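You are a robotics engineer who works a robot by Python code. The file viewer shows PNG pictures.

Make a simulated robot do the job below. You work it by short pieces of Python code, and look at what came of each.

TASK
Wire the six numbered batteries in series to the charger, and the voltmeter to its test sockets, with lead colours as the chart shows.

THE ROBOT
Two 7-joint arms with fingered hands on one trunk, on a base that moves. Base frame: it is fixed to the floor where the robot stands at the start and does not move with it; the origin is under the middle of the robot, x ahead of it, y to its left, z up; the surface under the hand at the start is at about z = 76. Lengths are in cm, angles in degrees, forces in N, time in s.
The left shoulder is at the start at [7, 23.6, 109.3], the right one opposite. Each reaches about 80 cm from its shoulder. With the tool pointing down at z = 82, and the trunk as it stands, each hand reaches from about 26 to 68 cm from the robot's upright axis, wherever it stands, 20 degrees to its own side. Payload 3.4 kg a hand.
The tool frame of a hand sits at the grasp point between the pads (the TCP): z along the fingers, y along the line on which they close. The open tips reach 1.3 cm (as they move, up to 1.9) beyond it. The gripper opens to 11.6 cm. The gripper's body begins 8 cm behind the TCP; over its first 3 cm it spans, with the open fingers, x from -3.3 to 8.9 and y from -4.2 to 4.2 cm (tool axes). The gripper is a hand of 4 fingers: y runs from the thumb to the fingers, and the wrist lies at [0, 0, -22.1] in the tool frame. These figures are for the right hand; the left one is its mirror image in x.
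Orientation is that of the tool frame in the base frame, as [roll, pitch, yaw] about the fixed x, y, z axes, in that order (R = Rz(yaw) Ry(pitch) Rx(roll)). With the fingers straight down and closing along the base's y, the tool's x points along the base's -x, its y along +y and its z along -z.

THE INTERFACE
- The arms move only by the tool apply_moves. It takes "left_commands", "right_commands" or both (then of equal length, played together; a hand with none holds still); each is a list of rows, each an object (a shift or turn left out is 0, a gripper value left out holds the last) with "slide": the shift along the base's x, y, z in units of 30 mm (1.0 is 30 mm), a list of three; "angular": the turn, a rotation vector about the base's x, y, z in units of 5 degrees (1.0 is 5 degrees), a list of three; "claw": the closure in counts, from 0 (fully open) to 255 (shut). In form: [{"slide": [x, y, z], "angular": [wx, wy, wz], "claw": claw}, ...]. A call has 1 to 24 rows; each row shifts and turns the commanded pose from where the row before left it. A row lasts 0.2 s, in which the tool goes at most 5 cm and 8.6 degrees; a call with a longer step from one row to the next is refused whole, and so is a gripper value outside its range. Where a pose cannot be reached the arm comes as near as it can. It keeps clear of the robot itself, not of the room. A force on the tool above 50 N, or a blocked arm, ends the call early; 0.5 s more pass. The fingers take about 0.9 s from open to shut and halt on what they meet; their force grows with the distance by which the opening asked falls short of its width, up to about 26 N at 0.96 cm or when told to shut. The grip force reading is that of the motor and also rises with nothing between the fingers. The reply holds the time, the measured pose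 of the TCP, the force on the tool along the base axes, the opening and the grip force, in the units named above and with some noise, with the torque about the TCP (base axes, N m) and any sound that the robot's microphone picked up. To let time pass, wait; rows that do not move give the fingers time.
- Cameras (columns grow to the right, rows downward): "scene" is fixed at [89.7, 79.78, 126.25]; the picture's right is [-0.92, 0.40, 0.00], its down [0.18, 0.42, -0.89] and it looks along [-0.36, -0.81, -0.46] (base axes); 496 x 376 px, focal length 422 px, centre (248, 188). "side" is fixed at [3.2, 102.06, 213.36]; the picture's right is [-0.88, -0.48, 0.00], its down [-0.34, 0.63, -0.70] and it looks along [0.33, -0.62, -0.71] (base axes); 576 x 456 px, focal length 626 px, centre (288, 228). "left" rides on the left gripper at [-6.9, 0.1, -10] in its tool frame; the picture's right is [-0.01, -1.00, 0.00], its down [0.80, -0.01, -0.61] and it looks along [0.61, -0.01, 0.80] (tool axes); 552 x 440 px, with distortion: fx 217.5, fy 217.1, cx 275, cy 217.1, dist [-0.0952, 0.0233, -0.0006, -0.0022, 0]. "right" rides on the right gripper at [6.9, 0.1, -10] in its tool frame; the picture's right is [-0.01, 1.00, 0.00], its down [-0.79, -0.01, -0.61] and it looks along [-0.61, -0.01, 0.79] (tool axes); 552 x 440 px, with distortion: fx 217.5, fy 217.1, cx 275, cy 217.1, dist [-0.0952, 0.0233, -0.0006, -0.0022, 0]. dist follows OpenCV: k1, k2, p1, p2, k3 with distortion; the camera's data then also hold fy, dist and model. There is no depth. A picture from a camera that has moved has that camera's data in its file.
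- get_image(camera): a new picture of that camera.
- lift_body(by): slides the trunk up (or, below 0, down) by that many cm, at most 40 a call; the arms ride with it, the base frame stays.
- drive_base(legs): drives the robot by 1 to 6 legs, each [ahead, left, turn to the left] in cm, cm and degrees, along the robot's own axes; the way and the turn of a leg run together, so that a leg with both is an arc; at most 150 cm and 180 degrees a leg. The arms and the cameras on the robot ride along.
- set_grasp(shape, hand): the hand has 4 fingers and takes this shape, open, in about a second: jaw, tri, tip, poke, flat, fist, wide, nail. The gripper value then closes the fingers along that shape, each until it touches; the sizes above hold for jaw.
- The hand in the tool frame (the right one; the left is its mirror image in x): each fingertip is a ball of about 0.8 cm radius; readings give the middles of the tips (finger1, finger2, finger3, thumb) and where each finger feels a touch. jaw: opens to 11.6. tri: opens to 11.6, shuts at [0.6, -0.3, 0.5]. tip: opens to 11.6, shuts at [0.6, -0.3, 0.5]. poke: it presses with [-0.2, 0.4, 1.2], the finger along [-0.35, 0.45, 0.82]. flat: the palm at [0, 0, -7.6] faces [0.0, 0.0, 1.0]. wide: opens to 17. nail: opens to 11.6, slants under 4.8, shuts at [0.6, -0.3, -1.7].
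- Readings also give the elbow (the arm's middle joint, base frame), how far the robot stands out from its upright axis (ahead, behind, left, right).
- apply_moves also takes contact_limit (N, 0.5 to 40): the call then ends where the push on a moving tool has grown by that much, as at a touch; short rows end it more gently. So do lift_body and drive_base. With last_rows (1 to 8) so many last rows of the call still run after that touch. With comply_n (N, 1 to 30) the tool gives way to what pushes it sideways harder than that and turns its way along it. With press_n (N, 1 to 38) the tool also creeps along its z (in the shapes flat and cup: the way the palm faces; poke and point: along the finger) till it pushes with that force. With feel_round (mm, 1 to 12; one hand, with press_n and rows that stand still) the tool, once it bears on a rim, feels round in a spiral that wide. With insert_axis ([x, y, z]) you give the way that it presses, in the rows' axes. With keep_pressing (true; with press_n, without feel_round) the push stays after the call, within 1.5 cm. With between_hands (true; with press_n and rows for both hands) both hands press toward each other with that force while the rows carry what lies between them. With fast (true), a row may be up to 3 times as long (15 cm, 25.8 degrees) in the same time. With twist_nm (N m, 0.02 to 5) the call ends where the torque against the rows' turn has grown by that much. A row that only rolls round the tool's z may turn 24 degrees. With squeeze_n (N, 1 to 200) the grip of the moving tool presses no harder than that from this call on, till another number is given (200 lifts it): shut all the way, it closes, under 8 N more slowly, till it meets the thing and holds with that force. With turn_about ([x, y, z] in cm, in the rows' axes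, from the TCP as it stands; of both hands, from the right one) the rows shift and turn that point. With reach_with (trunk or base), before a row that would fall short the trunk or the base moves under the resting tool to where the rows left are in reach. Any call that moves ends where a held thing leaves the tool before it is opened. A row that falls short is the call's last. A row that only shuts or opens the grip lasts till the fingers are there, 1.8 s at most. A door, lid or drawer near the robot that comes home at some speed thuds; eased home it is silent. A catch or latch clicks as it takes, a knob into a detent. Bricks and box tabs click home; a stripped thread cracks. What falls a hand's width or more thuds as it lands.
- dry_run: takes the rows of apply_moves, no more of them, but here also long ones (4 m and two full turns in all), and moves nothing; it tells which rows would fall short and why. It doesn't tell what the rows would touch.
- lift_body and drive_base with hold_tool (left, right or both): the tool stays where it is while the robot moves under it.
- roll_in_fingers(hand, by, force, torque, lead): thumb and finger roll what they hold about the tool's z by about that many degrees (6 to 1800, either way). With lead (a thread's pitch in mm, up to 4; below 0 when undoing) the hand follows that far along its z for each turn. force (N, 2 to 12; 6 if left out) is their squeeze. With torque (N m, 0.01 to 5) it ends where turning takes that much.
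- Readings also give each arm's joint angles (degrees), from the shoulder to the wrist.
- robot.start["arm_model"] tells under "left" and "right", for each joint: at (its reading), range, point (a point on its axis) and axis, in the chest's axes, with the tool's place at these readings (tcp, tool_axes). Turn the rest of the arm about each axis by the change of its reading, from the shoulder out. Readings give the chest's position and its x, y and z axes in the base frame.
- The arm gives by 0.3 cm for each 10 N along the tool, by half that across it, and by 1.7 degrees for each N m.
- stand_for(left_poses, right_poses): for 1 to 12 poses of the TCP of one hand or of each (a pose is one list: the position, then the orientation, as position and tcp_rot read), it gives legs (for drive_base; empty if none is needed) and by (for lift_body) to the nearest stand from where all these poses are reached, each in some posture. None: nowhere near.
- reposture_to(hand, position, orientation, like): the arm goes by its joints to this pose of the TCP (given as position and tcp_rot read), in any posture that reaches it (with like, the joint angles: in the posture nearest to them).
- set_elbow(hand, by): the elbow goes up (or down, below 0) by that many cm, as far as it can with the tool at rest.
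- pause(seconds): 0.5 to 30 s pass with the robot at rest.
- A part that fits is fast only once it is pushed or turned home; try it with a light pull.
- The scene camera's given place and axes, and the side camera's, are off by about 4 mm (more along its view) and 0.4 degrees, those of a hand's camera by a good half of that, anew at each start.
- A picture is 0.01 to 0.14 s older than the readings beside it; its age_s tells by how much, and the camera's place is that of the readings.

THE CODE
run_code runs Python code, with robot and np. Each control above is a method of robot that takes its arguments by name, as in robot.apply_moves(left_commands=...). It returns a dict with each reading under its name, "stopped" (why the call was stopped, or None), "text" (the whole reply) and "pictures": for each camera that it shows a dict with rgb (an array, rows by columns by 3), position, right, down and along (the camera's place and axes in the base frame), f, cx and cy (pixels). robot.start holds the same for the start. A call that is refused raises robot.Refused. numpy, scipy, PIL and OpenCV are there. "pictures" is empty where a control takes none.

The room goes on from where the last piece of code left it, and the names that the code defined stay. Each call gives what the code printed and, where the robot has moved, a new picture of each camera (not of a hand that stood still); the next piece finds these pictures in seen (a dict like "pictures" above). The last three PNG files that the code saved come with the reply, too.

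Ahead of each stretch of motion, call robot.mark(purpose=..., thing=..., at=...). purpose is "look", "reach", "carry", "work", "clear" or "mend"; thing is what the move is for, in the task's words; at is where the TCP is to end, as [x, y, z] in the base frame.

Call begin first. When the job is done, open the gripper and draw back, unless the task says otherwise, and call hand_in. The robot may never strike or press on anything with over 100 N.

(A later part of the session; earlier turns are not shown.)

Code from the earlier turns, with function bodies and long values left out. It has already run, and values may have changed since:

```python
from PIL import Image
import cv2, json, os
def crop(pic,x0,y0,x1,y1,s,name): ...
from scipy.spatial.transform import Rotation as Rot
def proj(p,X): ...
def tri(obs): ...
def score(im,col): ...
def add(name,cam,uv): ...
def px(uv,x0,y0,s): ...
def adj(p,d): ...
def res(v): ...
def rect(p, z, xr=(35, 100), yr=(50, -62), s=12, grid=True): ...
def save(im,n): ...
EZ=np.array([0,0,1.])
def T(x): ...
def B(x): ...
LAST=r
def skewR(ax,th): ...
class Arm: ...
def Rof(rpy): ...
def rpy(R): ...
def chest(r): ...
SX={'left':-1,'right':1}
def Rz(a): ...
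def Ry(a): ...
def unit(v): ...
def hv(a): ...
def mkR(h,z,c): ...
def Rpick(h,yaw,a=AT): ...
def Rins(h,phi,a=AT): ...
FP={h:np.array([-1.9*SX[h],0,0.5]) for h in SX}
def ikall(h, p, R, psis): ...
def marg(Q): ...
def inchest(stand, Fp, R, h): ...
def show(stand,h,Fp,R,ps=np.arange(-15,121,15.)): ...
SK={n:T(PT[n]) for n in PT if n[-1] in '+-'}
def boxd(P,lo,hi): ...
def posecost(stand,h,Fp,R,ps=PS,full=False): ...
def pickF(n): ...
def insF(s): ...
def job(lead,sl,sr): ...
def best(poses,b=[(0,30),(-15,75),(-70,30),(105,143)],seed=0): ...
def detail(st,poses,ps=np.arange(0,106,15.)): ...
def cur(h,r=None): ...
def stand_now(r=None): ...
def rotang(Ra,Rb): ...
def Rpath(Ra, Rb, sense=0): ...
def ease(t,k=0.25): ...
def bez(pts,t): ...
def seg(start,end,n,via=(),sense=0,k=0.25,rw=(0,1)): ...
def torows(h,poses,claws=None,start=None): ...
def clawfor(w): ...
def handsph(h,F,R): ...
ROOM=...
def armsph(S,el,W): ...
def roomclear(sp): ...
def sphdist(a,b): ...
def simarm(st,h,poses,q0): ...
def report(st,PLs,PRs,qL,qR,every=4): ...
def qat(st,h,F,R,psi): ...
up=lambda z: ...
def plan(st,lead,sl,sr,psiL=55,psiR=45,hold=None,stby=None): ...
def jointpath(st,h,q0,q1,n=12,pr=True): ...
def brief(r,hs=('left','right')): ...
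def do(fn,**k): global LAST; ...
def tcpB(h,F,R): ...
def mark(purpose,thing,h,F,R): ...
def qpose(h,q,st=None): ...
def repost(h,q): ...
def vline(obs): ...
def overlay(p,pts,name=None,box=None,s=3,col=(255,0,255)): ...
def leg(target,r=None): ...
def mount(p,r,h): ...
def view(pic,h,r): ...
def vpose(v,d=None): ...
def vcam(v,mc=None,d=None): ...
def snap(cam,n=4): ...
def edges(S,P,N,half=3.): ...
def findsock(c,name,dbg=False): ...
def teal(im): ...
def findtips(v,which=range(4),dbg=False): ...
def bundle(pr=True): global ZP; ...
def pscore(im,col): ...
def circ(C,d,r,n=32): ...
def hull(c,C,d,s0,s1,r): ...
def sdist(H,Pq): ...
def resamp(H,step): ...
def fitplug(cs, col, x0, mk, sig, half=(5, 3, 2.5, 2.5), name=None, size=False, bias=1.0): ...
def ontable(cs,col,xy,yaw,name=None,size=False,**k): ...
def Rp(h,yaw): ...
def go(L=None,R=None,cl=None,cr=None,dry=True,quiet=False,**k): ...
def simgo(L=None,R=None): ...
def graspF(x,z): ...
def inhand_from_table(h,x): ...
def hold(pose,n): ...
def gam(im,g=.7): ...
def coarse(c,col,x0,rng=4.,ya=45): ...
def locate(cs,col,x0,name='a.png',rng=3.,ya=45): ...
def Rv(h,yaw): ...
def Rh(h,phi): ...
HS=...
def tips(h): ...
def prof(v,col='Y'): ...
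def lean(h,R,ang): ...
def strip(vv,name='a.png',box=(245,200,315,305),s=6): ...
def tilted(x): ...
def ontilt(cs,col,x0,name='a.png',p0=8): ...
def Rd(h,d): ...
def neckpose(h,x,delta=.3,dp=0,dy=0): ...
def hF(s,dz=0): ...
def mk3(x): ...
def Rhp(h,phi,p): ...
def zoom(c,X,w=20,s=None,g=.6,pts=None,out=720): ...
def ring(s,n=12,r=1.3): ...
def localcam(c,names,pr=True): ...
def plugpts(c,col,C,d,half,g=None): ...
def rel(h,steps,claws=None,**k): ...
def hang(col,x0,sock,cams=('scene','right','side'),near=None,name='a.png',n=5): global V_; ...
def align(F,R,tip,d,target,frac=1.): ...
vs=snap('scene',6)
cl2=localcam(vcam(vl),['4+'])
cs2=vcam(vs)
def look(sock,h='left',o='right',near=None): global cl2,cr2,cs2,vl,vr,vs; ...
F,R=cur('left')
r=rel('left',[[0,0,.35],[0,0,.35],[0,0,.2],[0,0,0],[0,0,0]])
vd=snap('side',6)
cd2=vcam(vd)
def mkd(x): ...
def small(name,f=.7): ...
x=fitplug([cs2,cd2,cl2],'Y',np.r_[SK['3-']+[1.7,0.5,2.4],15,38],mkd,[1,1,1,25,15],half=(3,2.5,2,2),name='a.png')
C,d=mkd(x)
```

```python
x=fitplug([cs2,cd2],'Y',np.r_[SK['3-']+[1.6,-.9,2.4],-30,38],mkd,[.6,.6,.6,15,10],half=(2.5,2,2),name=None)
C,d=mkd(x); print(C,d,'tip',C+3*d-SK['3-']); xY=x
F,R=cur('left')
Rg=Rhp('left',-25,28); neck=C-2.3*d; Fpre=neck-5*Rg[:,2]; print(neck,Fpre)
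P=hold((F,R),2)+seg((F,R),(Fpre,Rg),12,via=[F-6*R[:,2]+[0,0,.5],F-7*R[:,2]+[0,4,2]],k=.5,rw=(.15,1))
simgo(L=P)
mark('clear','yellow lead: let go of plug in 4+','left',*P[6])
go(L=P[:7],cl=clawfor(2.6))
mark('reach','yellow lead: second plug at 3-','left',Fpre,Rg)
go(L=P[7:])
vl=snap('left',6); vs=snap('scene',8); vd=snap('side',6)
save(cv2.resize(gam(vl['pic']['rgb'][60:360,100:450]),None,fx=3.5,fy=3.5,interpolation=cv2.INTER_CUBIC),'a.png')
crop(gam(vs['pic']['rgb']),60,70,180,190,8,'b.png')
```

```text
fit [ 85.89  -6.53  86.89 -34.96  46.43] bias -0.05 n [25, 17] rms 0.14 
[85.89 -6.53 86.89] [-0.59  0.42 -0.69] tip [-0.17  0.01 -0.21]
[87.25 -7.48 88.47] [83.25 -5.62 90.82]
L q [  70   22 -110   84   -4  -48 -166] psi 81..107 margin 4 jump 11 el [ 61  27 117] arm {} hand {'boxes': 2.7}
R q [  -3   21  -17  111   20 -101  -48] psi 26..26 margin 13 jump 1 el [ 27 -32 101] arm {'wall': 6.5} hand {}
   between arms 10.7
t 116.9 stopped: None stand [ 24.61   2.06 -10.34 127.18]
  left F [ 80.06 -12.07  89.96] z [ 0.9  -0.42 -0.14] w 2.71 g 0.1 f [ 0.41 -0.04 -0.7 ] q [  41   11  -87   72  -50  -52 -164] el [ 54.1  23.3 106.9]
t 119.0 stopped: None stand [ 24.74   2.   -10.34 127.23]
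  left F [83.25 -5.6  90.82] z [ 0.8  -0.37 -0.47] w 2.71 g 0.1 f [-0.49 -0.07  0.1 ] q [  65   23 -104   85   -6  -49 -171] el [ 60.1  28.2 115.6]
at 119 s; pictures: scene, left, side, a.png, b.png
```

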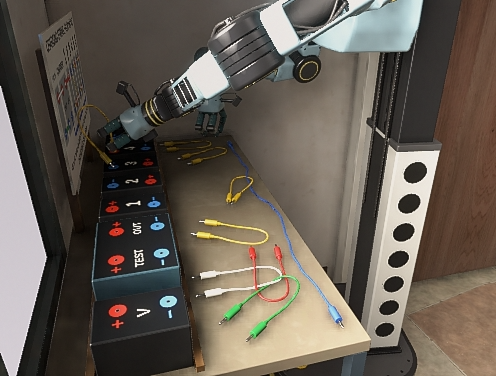

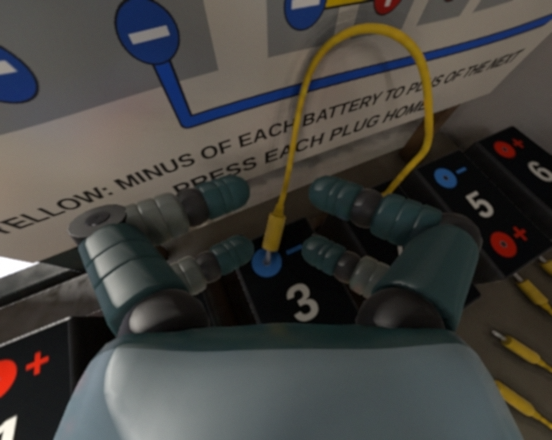

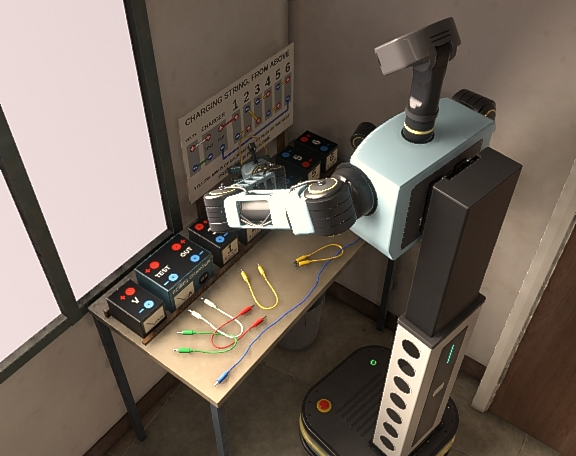

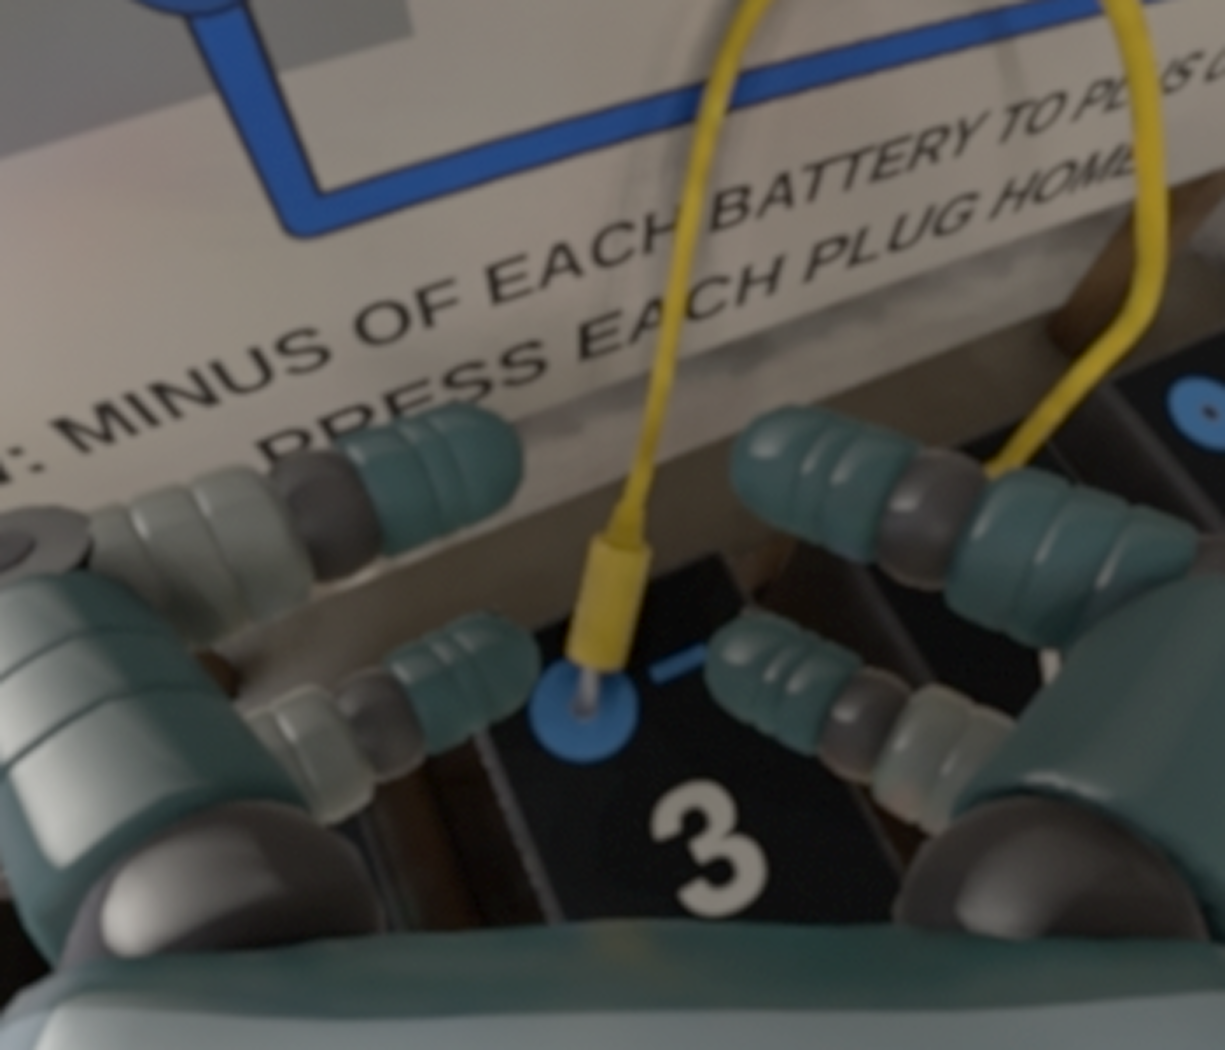

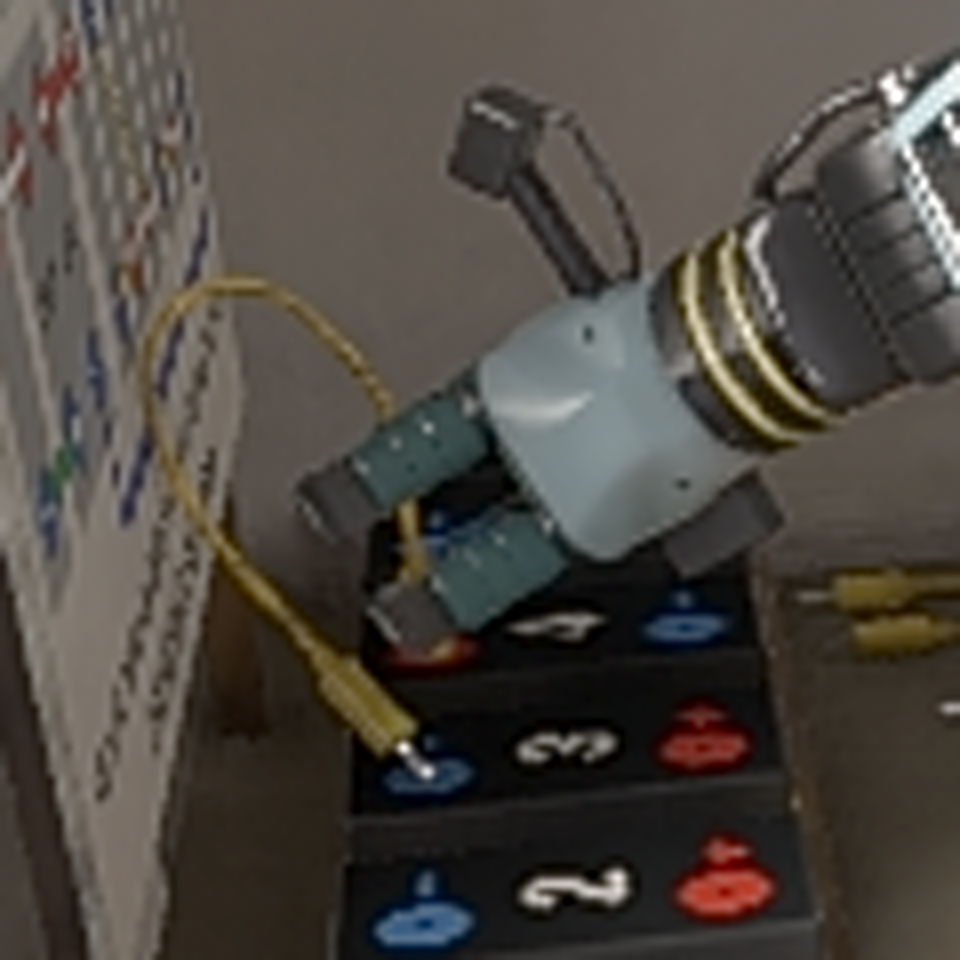

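```python
cl2=localcam(vcam(vl),['3-','5-','5+']); cs2=vcam(vs); cd2=vcam(vd)
x=fitplug([cl2,cs2],'Y',xY,mkd,[.6,.6,.6,15,10],half=(3,2.5,2,2),name='a.png'); small('a.png'); xY=x
C,d=mkd(x); print(C,d,'tip',C+3*d-SK['3-'])
x=fitplug([vcam(vl),cs2],'Y',xY,mkd,[.6,.6,.6,15,10],half=(2,2),name=None)
# chart plane from the blue corner of the drawn lead, hand + side cameras
X,e=tri([(cl2,px((312,218),100,60,3.5)),(cd2,px((322,381),170,95,6))]); print('chart',T(X),e)
```

```text
local shifts [[-0.71, 0.65], [-1.07, 0.7], [-1.53, 0.32]]
fit [ 85.8   -6.64  86.9  -40.75  47.47] bias -0.11 n [83, 27] rms 0.15 
[85.8  -6.64 86.9 ] [-0.56  0.48 -0.68] tip [-0.15  0.1  -0.16]
fit [ 85.77  -6.59  86.9  -41.07  46.68] bias -0.10 n [82, 27] rms 0.15 
chart [91.03 -3.98 94.21] [array([-0.1, -1.1]), array([0.1, 0.2])]
at 119 s; pictures: a.png
```

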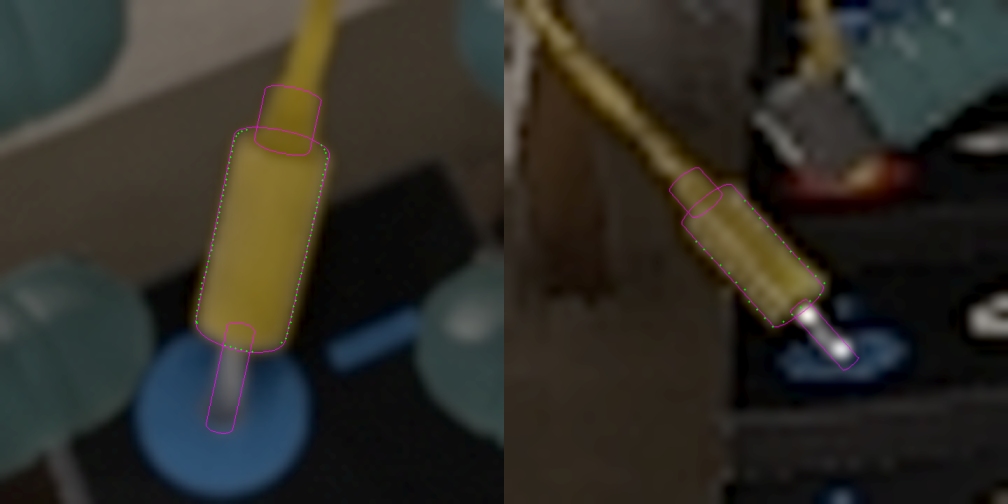

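```python
print(HS); print(SX,FP); print(robot.start['arm_model']['left']['range'])
def drawsph(c,S,box,s):
    x0,y0,x1,y1=box; im=gam(cv2.resize(c['rgb'][y0:y1,x0:x1],None,fx=s,fy=s,interpolation=cv2.INTER_CUBIC))
    for q in S:
        X=B(q[:3]); u=unit(X-c['position'])
        if (X-c['position'])@c['along']<2: continue
        Pp=proj(c,circ(X,u,q[3])); cv2.polylines(im,[np.round((Pp-[x0,y0]+.5)*s-.5).astype(np.int32)],True,(255,0,255),1)
    return im
F,R=cur('left'); S=handsph('left',F,R)
save(drawsph(cs2,S,(85,70,185,170),9),'a.png'); save(drawsph(vcam(vl),S[(S[:,:3]-F)@R[:,2]>-6],(40,140,520,360),3),'b.png'); tips('left')
```

```text
[[ -1.9  -1.2  -1.8   0.8]
 [ -1.9   1.2  -1.8   0.8]
 [  1.9  -1.2  -1.8   0.8]
 [  1.9   1.2  -1.8   0.8]
 [ -1.9  -3.3  -3.    1.1]
 [ -1.9   3.3  -3.    1.1]
 [ -1.9  -5.3  -4.4   1.1]
 [ -1.9   5.3  -4.4   1.1]
 [ -1.9  -4.   -6.5   1.1]
 [ -1.9   4.   -6.5   1.1]
 [  1.9  -3.3  -3.    1.1]
 [  1.9   3.3  -3.    1.1]
 [  1.9  -5.3  -4.4   1.1]
 [  1.9   5.3  -4.4   1.1]
 [  1.9  -4.   -6.5   1.1]
 [  1.9   4.   -6.5   1.1]
 [ -1.9  -2.8  -9.    1.4]
 [ -1.9  -2.8 -11.5   1.4]
 [ -1.9   2.8  -9.    1.4]
 [ -1.9   2.8 -11.5   1.4]
 [  1.9  -2.8  -9.    1.4]
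 [  1.9  -2.8 -11.5   1.4]
 [  1.9   2.8  -9.    1.4]
 [  1.9   2.8 -11.5   1.4]
 [  7.3   0.7 -10.    1.6]
 [  7.3  -0.7 -10.    1.6]
 [  4.5   0.  -11.    1.2]
 [  0.    0.  -14.5   3.3]
 [  0.    0.  -18.    3.7]
 [  0.    0.  -22.1   4.8]]
{'left': -1, 'right': 1} {'left': array([ 1.9,  0. , -1.8]), 'right': array([-1.9,  0. , -1.8])}
[[-66.0, 170.0], [-23.0, 147.0], [-147.0, 147.0], [2.0, 144.0], [-164.0, 164.0], [-115.0, 115.0], [-172.0, 172.0]]
   tips [[-1.84, 2.05, -1.75], [1.89, 2.11, -1.68], [1.93, -2.04, -1.83], [-1.94, -2.15, -1.78]] touch None
at 119 s; pictures: a.png, b.png
```

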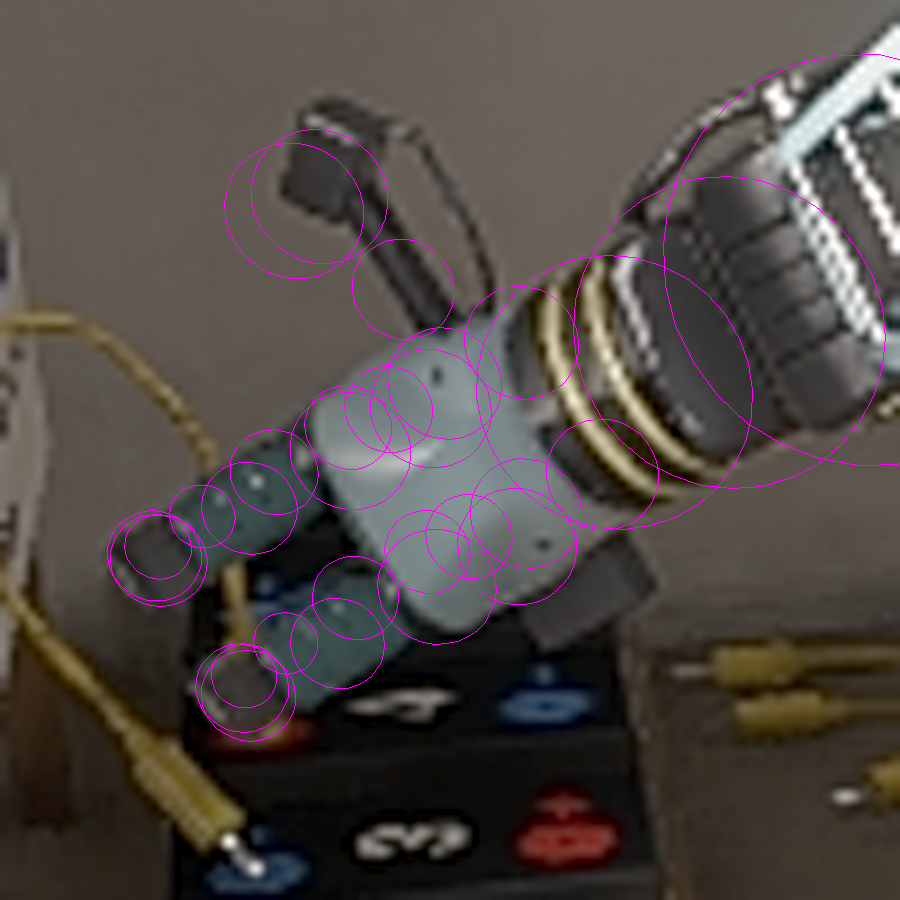

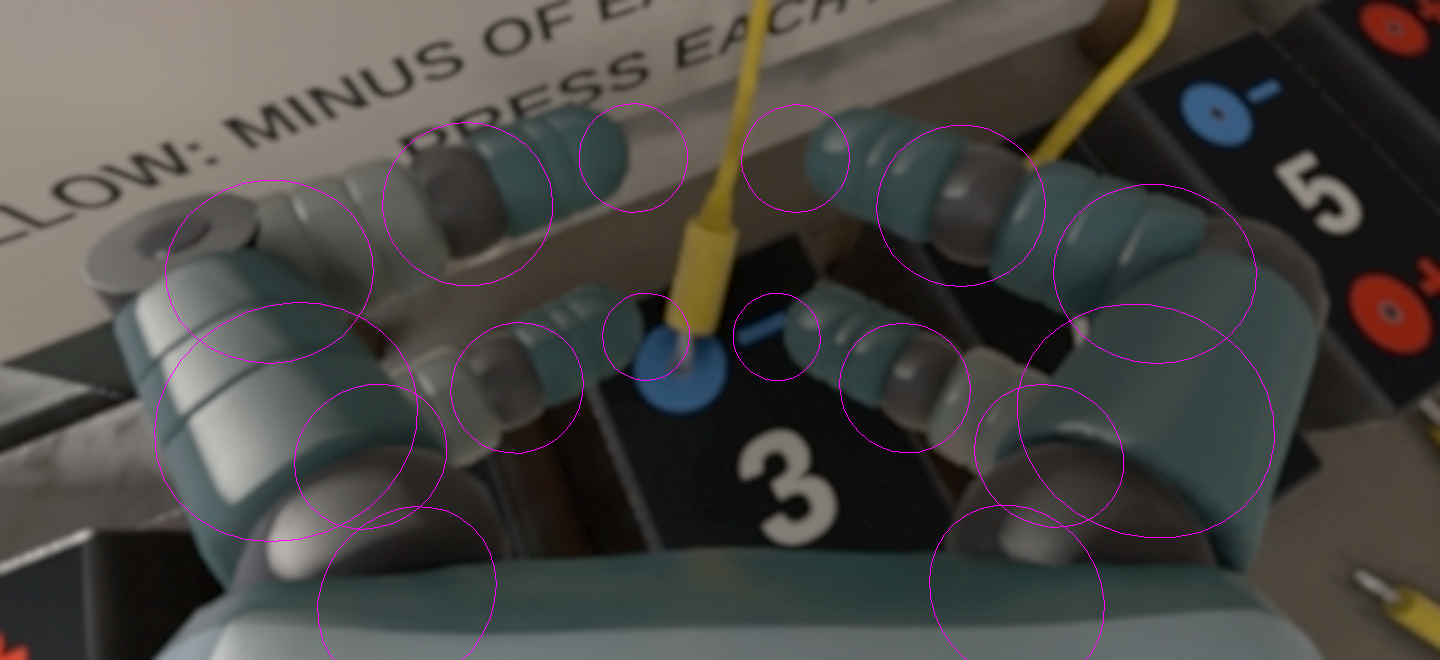

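```python
HS0=HS.copy()
def HSw(w):
    S=HS0.copy(); g=w/2+.8-1.2
    S[:4,1]+=np.sign(S[:4,1])*g
    k=np.isclose(abs(S[:,1]),3.3); S[k,1]+=np.sign(S[k,1])*g*.9; S[k,3]=.9
    k=np.isclose(abs(S[:,1]),5.3); S[k,1]+=np.sign(S[k,1])*g*.85
    k=np.isclose(abs(S[:,1]),4.); S[k,1]+=np.sign(S[k,1])*g*.5
    return np.r_[S,[[-3.4,0,-11.5,1.5],[-3.4,0,-14,1.5]]]
def hsph(h,F,R,w):
    S=HSw(w); p=F-R@FP[h]; return np.c_[p+(S[:,:3]*[SX[h],1,1])@R.T,S[:,3]]
SEATED=['4+']
def clear(h,F,R,w=2.2,skip=()):
    S=hsph(h,F,R,w); o={k:round(float(v),1) for k,v in roomclear(S).items() if v<3}
    for s in SEATED:
        if s in skip: continue
        pts=np.array([np.r_[SK[s]+[0,0,z],r] for z,r in((.6,.65),(1.4,.65),(2.2,.65),(3.2,.4),(4.2,.2),(5.2,.2),(6.2,.2),(7.2,.2))]); v=sphdist(S,pts)
        if v<3: o[s]=round(float(v),1)
    return o
def upright(d): ax=np.cross(d,-EZ); n=np.linalg.norm(ax); return ax/n*np.arctan2(n,-d[2])
def RyT(R,a): return R@Ry(a)
st=stand_now(); Q=Rot.from_rotvec(upright(d)).as_matrix(); neck=C-2.25*d
for phi in (-45,-35,-25,-15):
    for mis in (0,10,20):
        Rg=Q.T@Rhp('left',phi,-mis); 
        o=simarm(st,'left',seg(cur('left'),(neck,Rg),6),LAST['left_joint angles'])
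        print(phi,mis,clear('left',neck,Rg,2.0),np.round(o[-1]['q']).astype(int),int(o[-1]['m']),int(o[-1]['psi']))
```

```text
-45 0 {'boxes': 2.7, 'chart': -1.1, '4+': 1.9} [  75   12 -112   56 -108   20  -60] 34 113
-45 10 {'boxes': 2.7, 'chart': -1.1, '4+': 2.6} [  80   12 -126   62    9  -11 -166] 5 126
-45 20 {'boxes': 2.7, 'chart': -1.1} [  65   19 -104   64  -20  -14 -162] 9 102
-35 0 {'boxes': 2.4, 'chart': -1.1, '4+': 1.0} [  30  -26    5   59  167   48 -114] -3 -18
-35 10 {'boxes': 2.4, 'chart': -0.8, '4+': 1.5} [  83    7 -132   64   14  -25 -165] 6 133
-35 20 {'boxes': 2.4, 'chart': -0.2, '4+': 2.2} [  69   16 -112   66  -12  -29 -165] 6 110
-25 0 {'boxes': 2.2, 'chart': -0.6, '4+': 0.4} [ 30 -18 -14  57 159  48 -88] 4 2
-25 10 {'boxes': 2.2, 'chart': 0.1, '4+': 0.8} [  84    1 -136   63   21  -36 -167] 5 139
-25 20 {'boxes': 2.2, 'chart': 0.8, '4+': 1.3} [  72    9 -120   65   -6  -42 -166] 6 118
-15 0 {'boxes': 2.0, 'chart': 0.2, '4+': 0.1} [ 32 -19 -21  52 144  49 -70] 4 8
-15 10 {'boxes': 1.8, 'chart': 0.7, '4+': 0.1} [  83   -8 -142   58   30  -46 -167] 4 147
-15 20 {'boxes': 1.4, 'chart': 1.3, '4+': 0.5} [  73    1 -127   61    3  -53 -166] 5 127
at 119 s; pictures: none, as the robot has not moved
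```

```python
Rg=Q.T@Rhp('left',-25,-22); Fg=neck-.1*Rg[:,2]
P=seg(cur('left'),(Fg,Rg),7,via=[Fg-2.2*Rg[:,2]],k=.6,rw=(0,.7)); simgo(L=P)
for p in P[2:]: print(clear('left',*p,2.0))
mark('reach','yellow lead: second plug at 3-','left',Fg,Rg)
r=go(L=P,cl=clawfor(1.8),contact_limit=4); print(Fg)
def inhand(h,col,x0,sock,mk=None,name='a.png',extra=(),sig=(.6,.6,.6,15,10)):
    global vl,vs,cl2,cs2
    mk=mk or mkd; vl=snap(h,6); vs=snap('scene',8); nn=sorted(SK,key=lambda s:np.linalg.norm(SK[s]-SK[sock]))[:4]
    c0=vcam(vl); cl2=localcam(c0,nn); cs2=vcam(vs); cs=[cl2,cs2]
    for e in extra:
        v=snap(e,6); cs.append(localcam(vcam(v),nn) if e in SX else vcam(v))
    x=fitplug(cs,col,x0,mk,list(sig),half=(3,2.5,2,2),name=name); small(name)
    C,d=mk(x); F,R=cur(h); n=C+d*((F-C)@d)
    print('tip rel',C+3*d-SK[sock],'d',d,'| axis in hand',R.T@(n-F),'along %.2f'%((C-F)@d),'d in hand',R.T@d)
    return x
xY=inhand('left','Y',xY,'3-')
```

```text
L q [  69   11 -117   66  -10  -43 -165] psi 106..115 margin 4 jump 5 el [ 61  22 116] arm {} hand {'boxes': 2.1, 'chart': 1.1}
R q [  -4   21  -16  112   20 -101  -48] psi 26..26 margin 13 jump 0 el [ 27 -32 101] arm {'wall': 6.6} hand {}
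   between arms 20.2
{}
{'boxes': 2.9, 'chart': 2.2, '4+': 2.6}
{'boxes': 2.5, 'chart': 1.7, '4+': 2.1}
{'boxes': 2.3, 'chart': 1.2, '4+': 1.7}
{'boxes': 2.2, 'chart': 1.0, '4+': 1.5}
t 121.5 stopped: None stand [ 24.76   1.96 -10.34 127.23]
  left F [86.88 -7.81 88.61] z [ 0.83 -0.38 -0.41] w 1.8 g 0.1 f [ 0.42 -0.14 -0.9 ] q [  70   10 -118   67  -10  -44 -165] el [ 60.7  21.7 116.9]
[86.97 -7.68 88.46]
  local shifts []
fit [ 85.72  -6.66  86.81 -43.33  43.18] bias -0.08 n [94, 24] rms 0.18 
tip rel [-0.05  0.05 -0.41] d [-0.5   0.47 -0.73] | axis in hand [0.02 0.04 0.05] along 2.43 d in hand [ 0.96  0.01 -0.3 ]
at 122 s; pictures: scene, left, side, a.png
```

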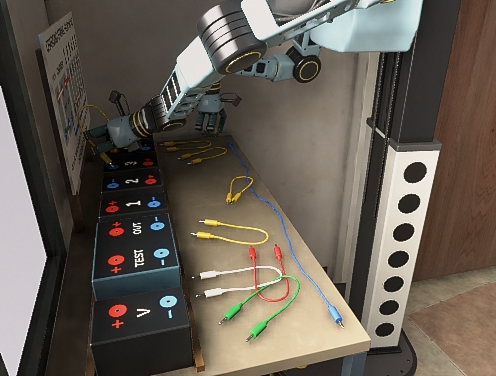

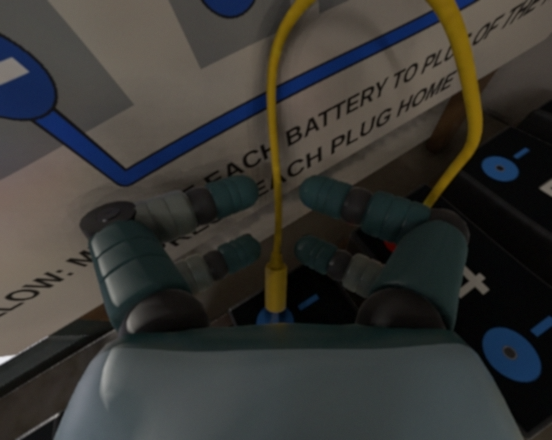

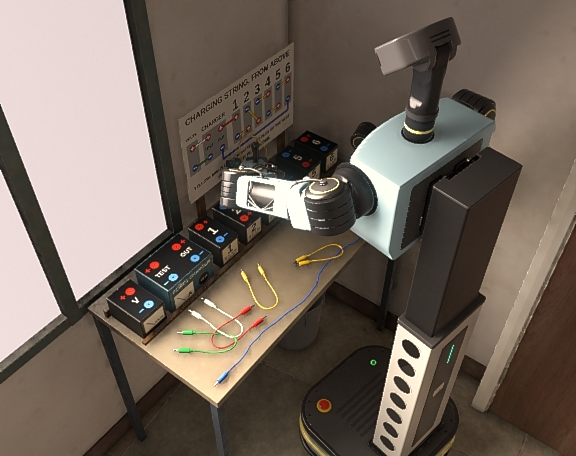

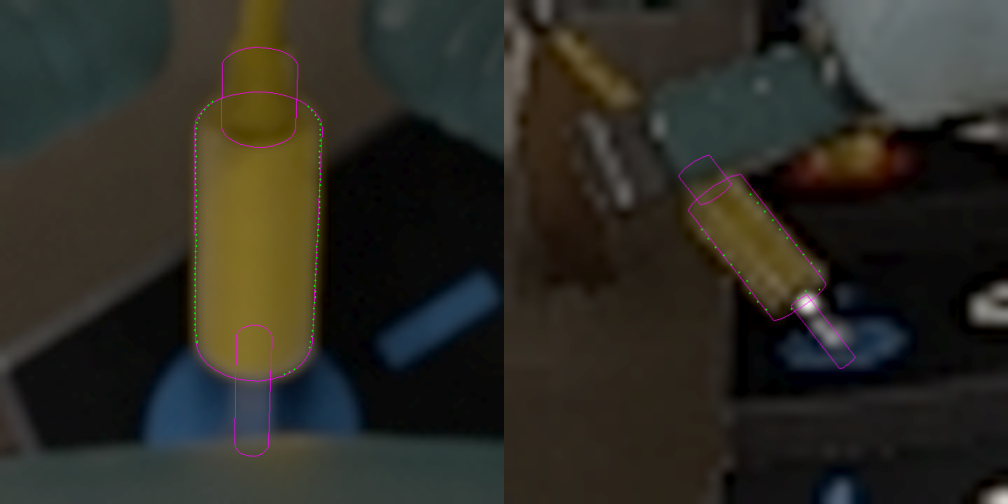

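```python
F,R=cur('left')
r=rel('left',[R[:,2]*.07,[0,0,0],[0,0,0]],claws=[None,255,255],squeeze_n=5); tips('left')
xY=inhand('left','Y',xY,'3-')
```

```text
t 123.1 stopped: None stand [ 24.75   1.97 -10.34 127.23]
  left F [86.96 -7.83 88.39] z [ 0.83 -0.38 -0.41] w 0.01 g 5.2 f [0.07 0.14 0.  ] q [  70   10 -118   67  -10  -44 -165] el [ 60.8  22.1 116.8]
    left_touch : [None, [2.0, 0.29, -1.78], [2.01, -0.34, -1.76], None]
   tips [[-1.86, 0.75, -1.51], [1.91, 0.97, -1.68], [1.87, -0.85, -1.75], [-1.92, -0.41, -1.58]] touch [None, [2.0, 0.29, -1.78], [2.01, -0.34, -1.76], None]
  local shifts []
fit [ 85.76  -6.76  86.82 -41.84  46.69] bias -0.08 n [73, 26] rms 0.17 
tip rel [-0.14 -0.01 -0.27] d [-0.54  0.49 -0.69] | axis in hand [ 0.01 -0.02  0.03] along 2.24 d in hand [ 0.93  0.01 -0.36]
at 123 s; pictures: scene, left, side, a.png
```

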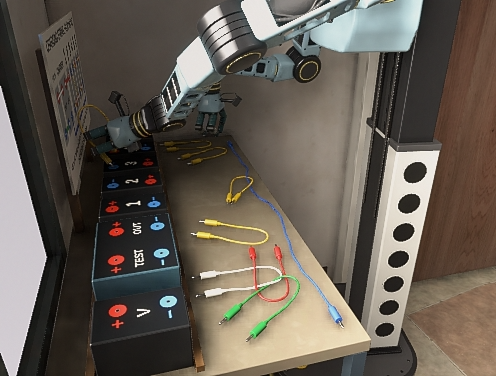

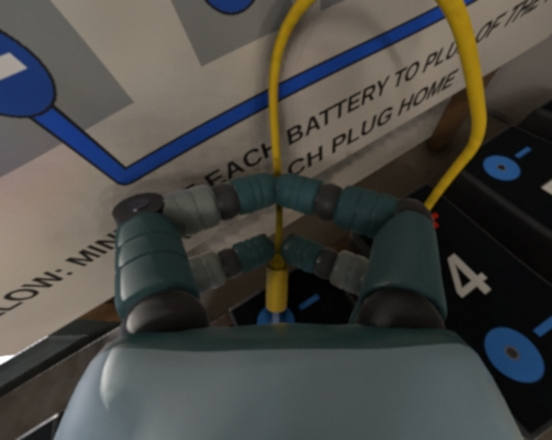

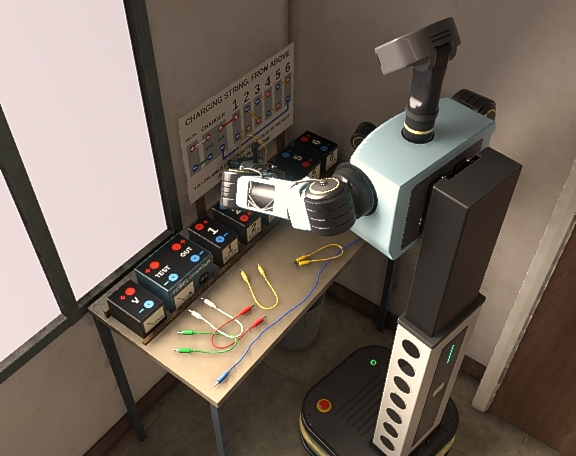

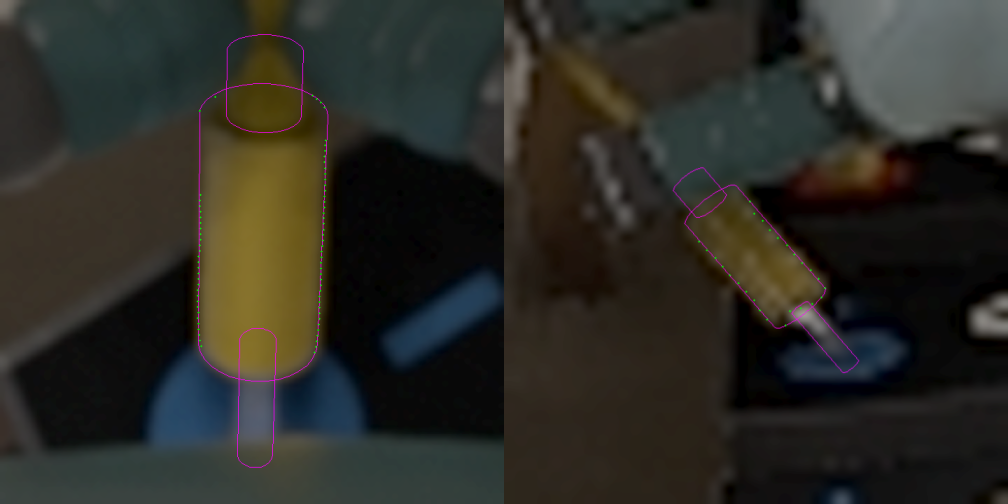

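```python
def rightpath(h,sock,Rf,along,n=12,split=.6,depth=.6):
    F,R=cur(h); H=SK[sock]; L0=np.linalg.norm(F-H); u0=(F-H)/L0; w=upright(-u0); th0=np.degrees(np.linalg.norm(w)); f=Rpath(R,Rf); out=[]
    L1=along+3-depth
    for i in range(1,n+1):
        t=float(ease(i/n,.5)); u=Rot.from_rotvec(w*t).as_matrix()@u0; th=th0*(1-t)
        s=np.interp(th,[0,8,16,30,60],[1,.55,.3,.15,0]); s=min(s,3*t)
        out.append((H+u*(L0+(L1-L0)*s),f(min(1,t/split))))
    return out
P=rightpath('left','3-',Rhp('left',-25,2),2.24); simgo(L=P); print(P[-1][0]-SK['3-'],clear('left',*P[-1],0))
mark('carry','yellow lead: second plug upright into 3-','left',*P[-1])
r=go(L=P,contact_limit=6); tips('left')
xY=inhand('left','Y',np.r_[SK['3-']+[0,0,2.4],0,0],'3-',mk=mk3,sig=(.6,.6,.6,10,10))
```

```text
L q [  61   16 -118   69  -44  -62 -134] psi 116..112 margin 8 jump 8 el [ 59  25 113] arm {} hand {'boxes': 2.1, 'chart': 1.2}
R q [  -4   21  -16  112   20 -101  -48] psi 26..26 margin 13 jump 0 el [ 27 -32 101] arm {'wall': 6.6} hand {}
   between arms 19.4
[0.   0.   4.64] {'boxes': 2.0}
t 126.1 stopped: None stand [ 24.7    2.   -10.34 127.23]
  left F [84.4  -5.33 89.8 ] z [ 0.9  -0.43 -0.03] w 0.01 g 5.4 f [ 0.57 -0.42  2.9 ] q [  60   16 -117   70  -45  -62 -134] el [ 58.9  24.7 112.6]
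    left_touch : [None, [2.02, 0.37, -1.69], [2.03, -0.34, -1.81], None]
   tips [[-1.94, 0.74, -1.57], [1.91, 0.97, -1.68], [1.93, -0.92, -1.76], [-1.92, -0.41, -1.58]] touch [None, [2.02, 0.37, -1.69], [2.03, -0.34, -1.81], None]
  local shifts [[1.1, -0.04]]
fit [84.41 -5.34 87.15 -0.89 -0.01] bias -0.11 n [46, 7] rms 0.12 
tip rel [ 0.09 -0.04 -0.89] d [-0.02 -0.   -1.  ] | axis in hand [-0.    0.01  0.05] along 2.65 d in hand [ 1.   -0.01  0.02]
at 126 s; pictures: scene, left, side, a.png
```

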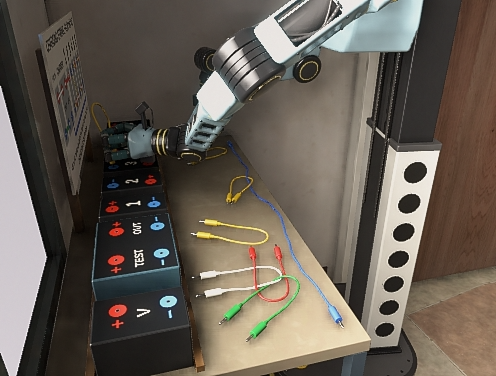

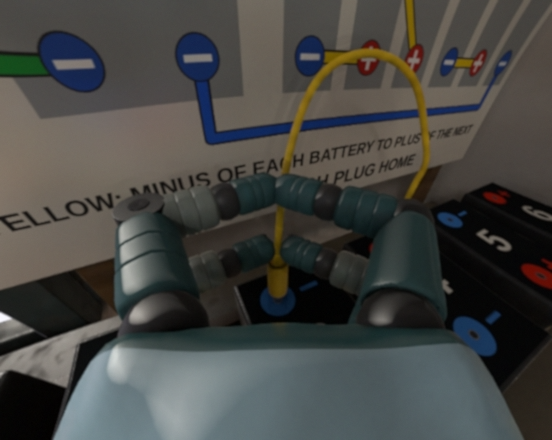

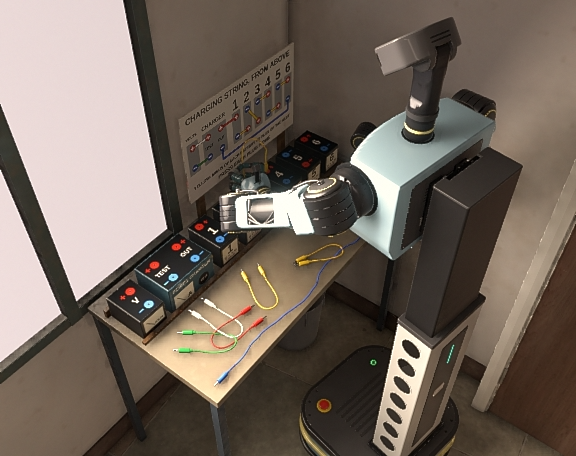

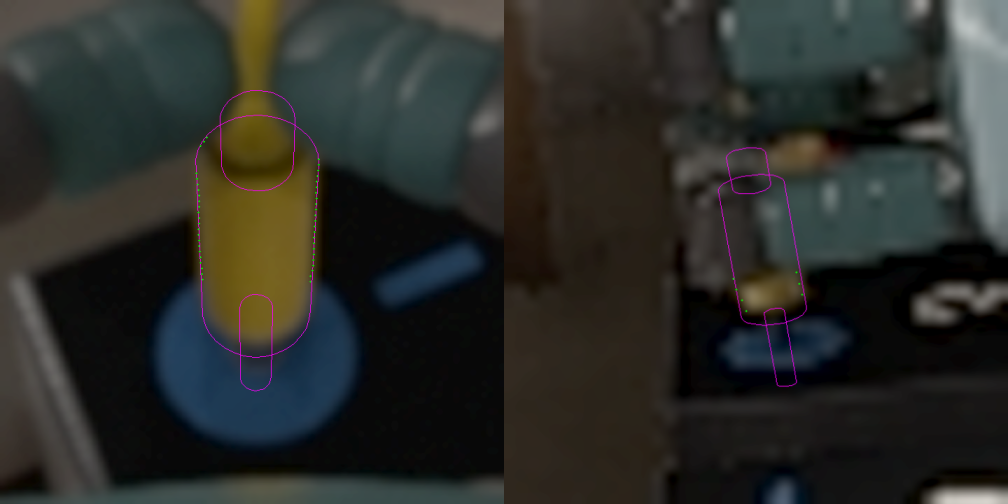

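```python
def press(h,sock,thing,total=2.1,lim=17,dxy=(0,0)):
    F,R=cur(h); mark('work',thing+': press plug home in '+sock,h,SK[sock]+[0,0,3.6],R)
    n=int(np.ceil(total/.32)); st=[[0,0,-total/n] for _ in range(n)]; st[0][:2]=dxy
    r=rel(h,st+[[0,0,0]],claws=[255]+[None]*n,contact_limit=lim,squeeze_n=200); tips(h)
    return 'snap' in str(r.get('heard'))
def pull(h,sock,thing):
    F,R=cur(h); fz=LAST.get(h+'_mean force',LAST[h+'_ft_force'])[2]; u=.047*max(fz,0)+.12
    mark('work',thing+': light pull on plug in '+sock,h,F+[0,0,.3],R)
    r=rel(h,[[0,0,u*.4],[0,0,u*.4],[0,0,u*.2],[0,0,0],[0,0,0]]); tips(h)
ok=press('left','3-','yellow lead',dxy=(-.08,0))
if ok: pull('left','3-','yellow lead')
look('3-')
```

```text
t 128.3 stopped: stopped in row 8 (left hand): the force on the tool changed by as much as was asked; the commanded pose now lies on the row's line, as far along as the tool got stand [ 24.5    1.99 -10.34 127.21]
  left F [84.15 -5.35 88.6 ] z [ 0.9  -0.42 -0.03] w 0.01 g 25.6 f [-1.27 -0.99  6.4 ] q [  59   15 -117   67  -46  -61 -133] el [ 58.6  24.4 112.2]
    left_touch : [None, [1.92, 0.24, -1.81], [1.91, -0.33, -1.84], None]
    heard : snap
    stopped in row 8 (left hand) : the force on the tool changed by as much as was asked; the commanded pose now lies on the row's line, as far along as the tool got
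   tips [[-1.98, 0.62, -1.49], [1.89, 0.79, -1.84], [1.87, -0.82, -1.86], [-1.8, -0.35, -1.75]] touch [None, [1.92, 0.24, -1.81], [1.91, -0.33, -1.84], None]
t 129.4 stopped: None stand [ 24.59   1.98 -10.34 127.19]
  left F [84.38 -5.2  88.86] z [ 0.9  -0.43 -0.03] w 0.01 g 26.0 f [-1.24 -0.85  0.06] q [  59   15 -117   67  -46  -62 -133] el [ 58.7  24.9 112.2]
    left_touch : [None, [2.1, 0.27, -1.81], [1.9, -0.32, -1.77], None]
   tips [[-1.98, 0.62, -1.49], [1.89, 0.79, -1.84], [1.87, -0.82, -1.86], [-1.8, -0.35, -1.75]] touch [None, [2.1, 0.27, -1.81], [1.9, -0.32, -1.77], None]
  local shifts [[-0.15, -1.02]]
  local shifts [[-0.54, -0.07]]
at 129 s; pictures: scene, left, side, b.png
```

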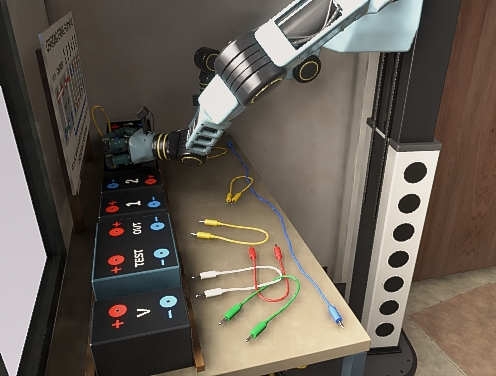

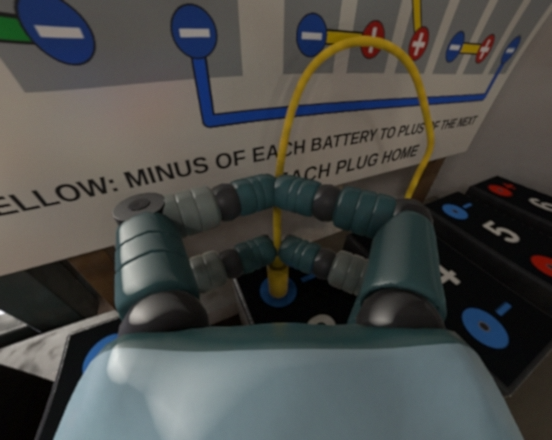

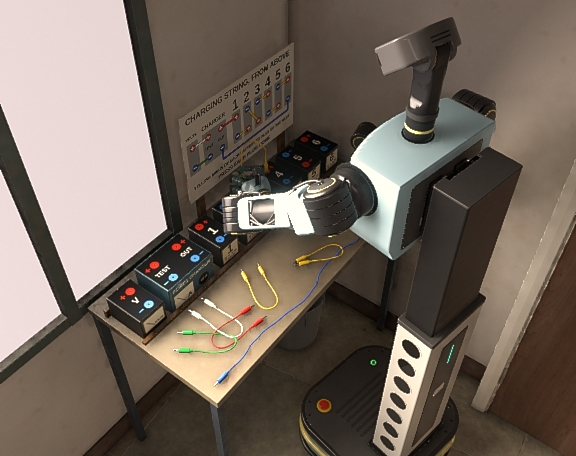

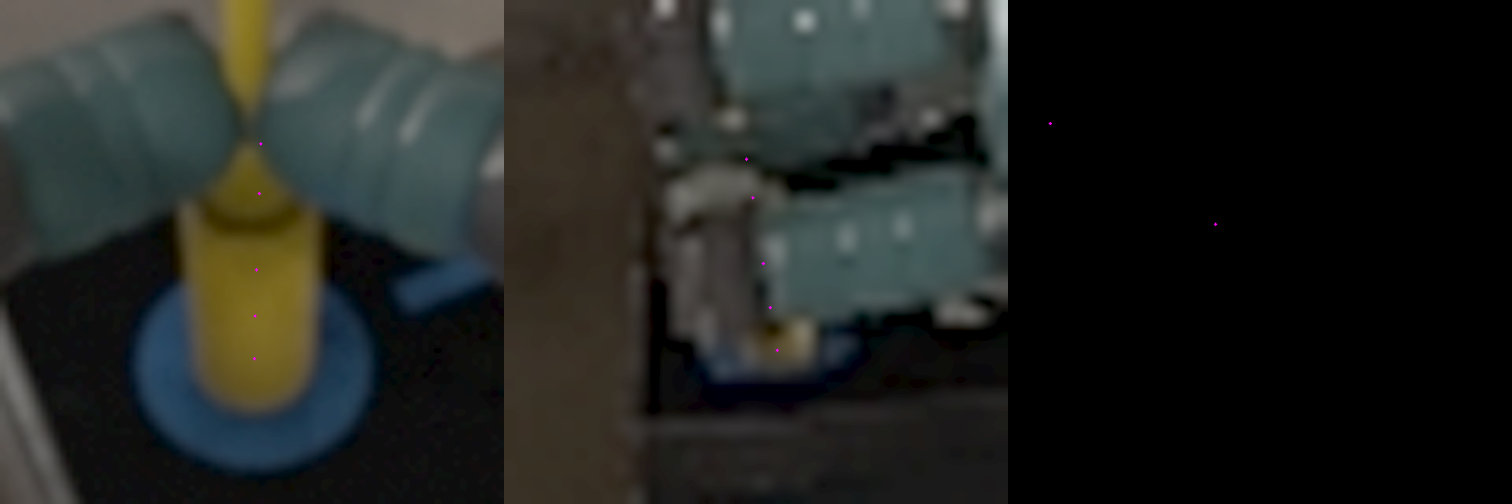

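```python
r=rel('left',[[0,0,.2],[0,0,0],[0,0,0]]); tips('left')
def pull(h,sock,thing):
    F,R=cur(h); fz=LAST.get(h+'_mean force',LAST[h+'_ft_force'])[2]; u=.04*max(fz,0)+.33
    mark('work',thing+': light pull on plug in '+sock,h,F+[0,0,.3],R)
    r=rel(h,[[0,0,u*.5],[0,0,u*.5],[0,0,0],[0,0,0]]); tips(h)
SEATED=['4+','3-']
st=stand_now()
for h,socks in(('right',['6+','5-','5+','4-','6-','3+','2-','2+']),('left',['5-','5+','4-','3+','2-','2+','1-','1+','O+','O-','T+','T-','V+','V-'])):
    for s in socks:
        row=[]
        for zs in (120,127,134):
            sc={phi:int(posecost([*st[:3],zs],h,hF(s,.3),Rhp(h,phi,2))) for phi in range(-50,51,10)}
            good=[p for p in sc if sc[p]>=10]; b=max(sc,key=sc.get)
            row.append('%d: best %d@%d ok %s'%(zs,sc[b],b,(good[0],good[-1]) if good else None))
        print(h,s,' | '.join(row))
```

```text
t 130.7 stopped: None stand [ 24.77   1.95 -10.34 127.18]
  left F [84.34 -5.39 88.99] z [ 0.9  -0.43 -0.03] w 0.01 g 11.4 f [-1.23  0.05 -0.1 ] q [  59   15 -117   68  -46  -62 -133] el [ 58.5  24.9 112.1]
    left_touch : [None, [2.18, 0.31, -1.8], [2.19, -0.23, -1.82], None]
   tips [[-1.98, 0.62, -1.49], [1.89, 0.79, -1.84], [1.87, -0.82, -1.86], [-1.84, -0.38, -1.64]] touch [None, [2.18, 0.31, -1.8], [2.19, -0.23, -1.82], None]
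right 6+ 120: best 23@-50 ok (-50, 10) | 127: best 27@-40 ok (-50, 10) | 134: best 5@-10 ok None
right 5- 120: best 26@30 ok (-50, 40) | 127: best 32@-30 ok (-40, 30) | 134: best 16@0 ok (-10, 10)
right 5+ 120: best 27@20 ok (-40, 50) | 127: best 28@20 ok (-50, 40) | 134: best 33@-10 ok (-40, 40)
right 4- 120: best 34@40 ok (-40, 50) | 127: best 35@50 ok (-50, 50) | 134: best 35@-10 ok (-30, 50)
right 6- 120: best 19@0 ok (-50, 10) | 127: best 20@0 ok (-50, 10) | 134: best 32@-30 ok (-50, 10)
right 3+ 120: best 31@50 ok (-30, 50) | 127: best 31@50 ok (-30, 50) | 134: best 35@20 ok (-10, 50)
right 2- 120: best 28@30 ok (0, 50) | 127: best 18@30 ok (20, 40) | 134: best -50@-50 ok None
right 2+ 120: best 29@30 ok (-10, 50) | 127: best 33@40 ok (0, 50) | 134: best 17@40 ok (30, 40)
left 5- 120: best 10@-50 ok (-50, -50) | 127: best -50@-50 ok None | 134: best -50@-50 ok None
left 5+ 120: best 22@-50 ok (-50, -30) | 127: best 11@-50 ok (-50, -50) | 134: best -50@-50 ok None
left 4- 120: best 32@-50 ok (-50, 0) | 127: best 35@-50 ok (-50, -10) | 134: best 19@-50 ok (-50, -40)
left 3+ 120: best 36@-50 ok (-50, 10) | 127: best 38@-50 ok (-50, 20) | 134: best 42@-40 ok (-50, 0)
left 2- 120: best 35@-30 ok (-50, 40) | 127: best 42@-30 ok (-50, 30) | 134: best 36@-20 ok (-50, 10)
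left 2+ 120: best 36@-40 ok (-50, 10) | 127: best 42@-40 ok (-50, 30) | 134: best 45@-40 ok (-50, 20)
left 1- 120: best 39@-50 ok (-50, 20) | 127: best 46@-30 ok (-50, 30) | 134: best 50@-30 ok (-50, 50)
left 1+ 120: best 40@-50 ok (-50, 30) | 127: best 44@-20 ok (-50, 50) | 134: best 44@-10 ok (-50, 30)
left O+ 120: best 48@-50 ok (-50, 40) | 127: best 47@-10 ok (-50, 50) | 134: best 50@-10 ok (-50, 50)
left O- 120: best 46@-50 ok (-50, 30) | 127: best 49@-30 ok (-50, 40) | 134: best 54@-20 ok (-50, 50)
left T+ 120: best 48@-40 ok (-50, 50) | 127: best 49@0 ok (-50, 50) | 134: best 48@0 ok (-30, 50)
left T- 120: best 45@-40 ok (-50, 40) | 127: best 53@-30 ok (-50, 50) | 134: best 53@-10 ok (-50, 50)
left V+ 120: best 48@0 ok (-40, 50) | 127: best 54@10 ok (-30, 50) | 134: best 34@20 ok (-10, 50)
left V- 120: best 47@-30 ok (-50, 50) | 127: best 54@0 ok (-40, 50) | 134: best 50@20 ok (-20, 50)
at 131 s; pictures: scene, side
```

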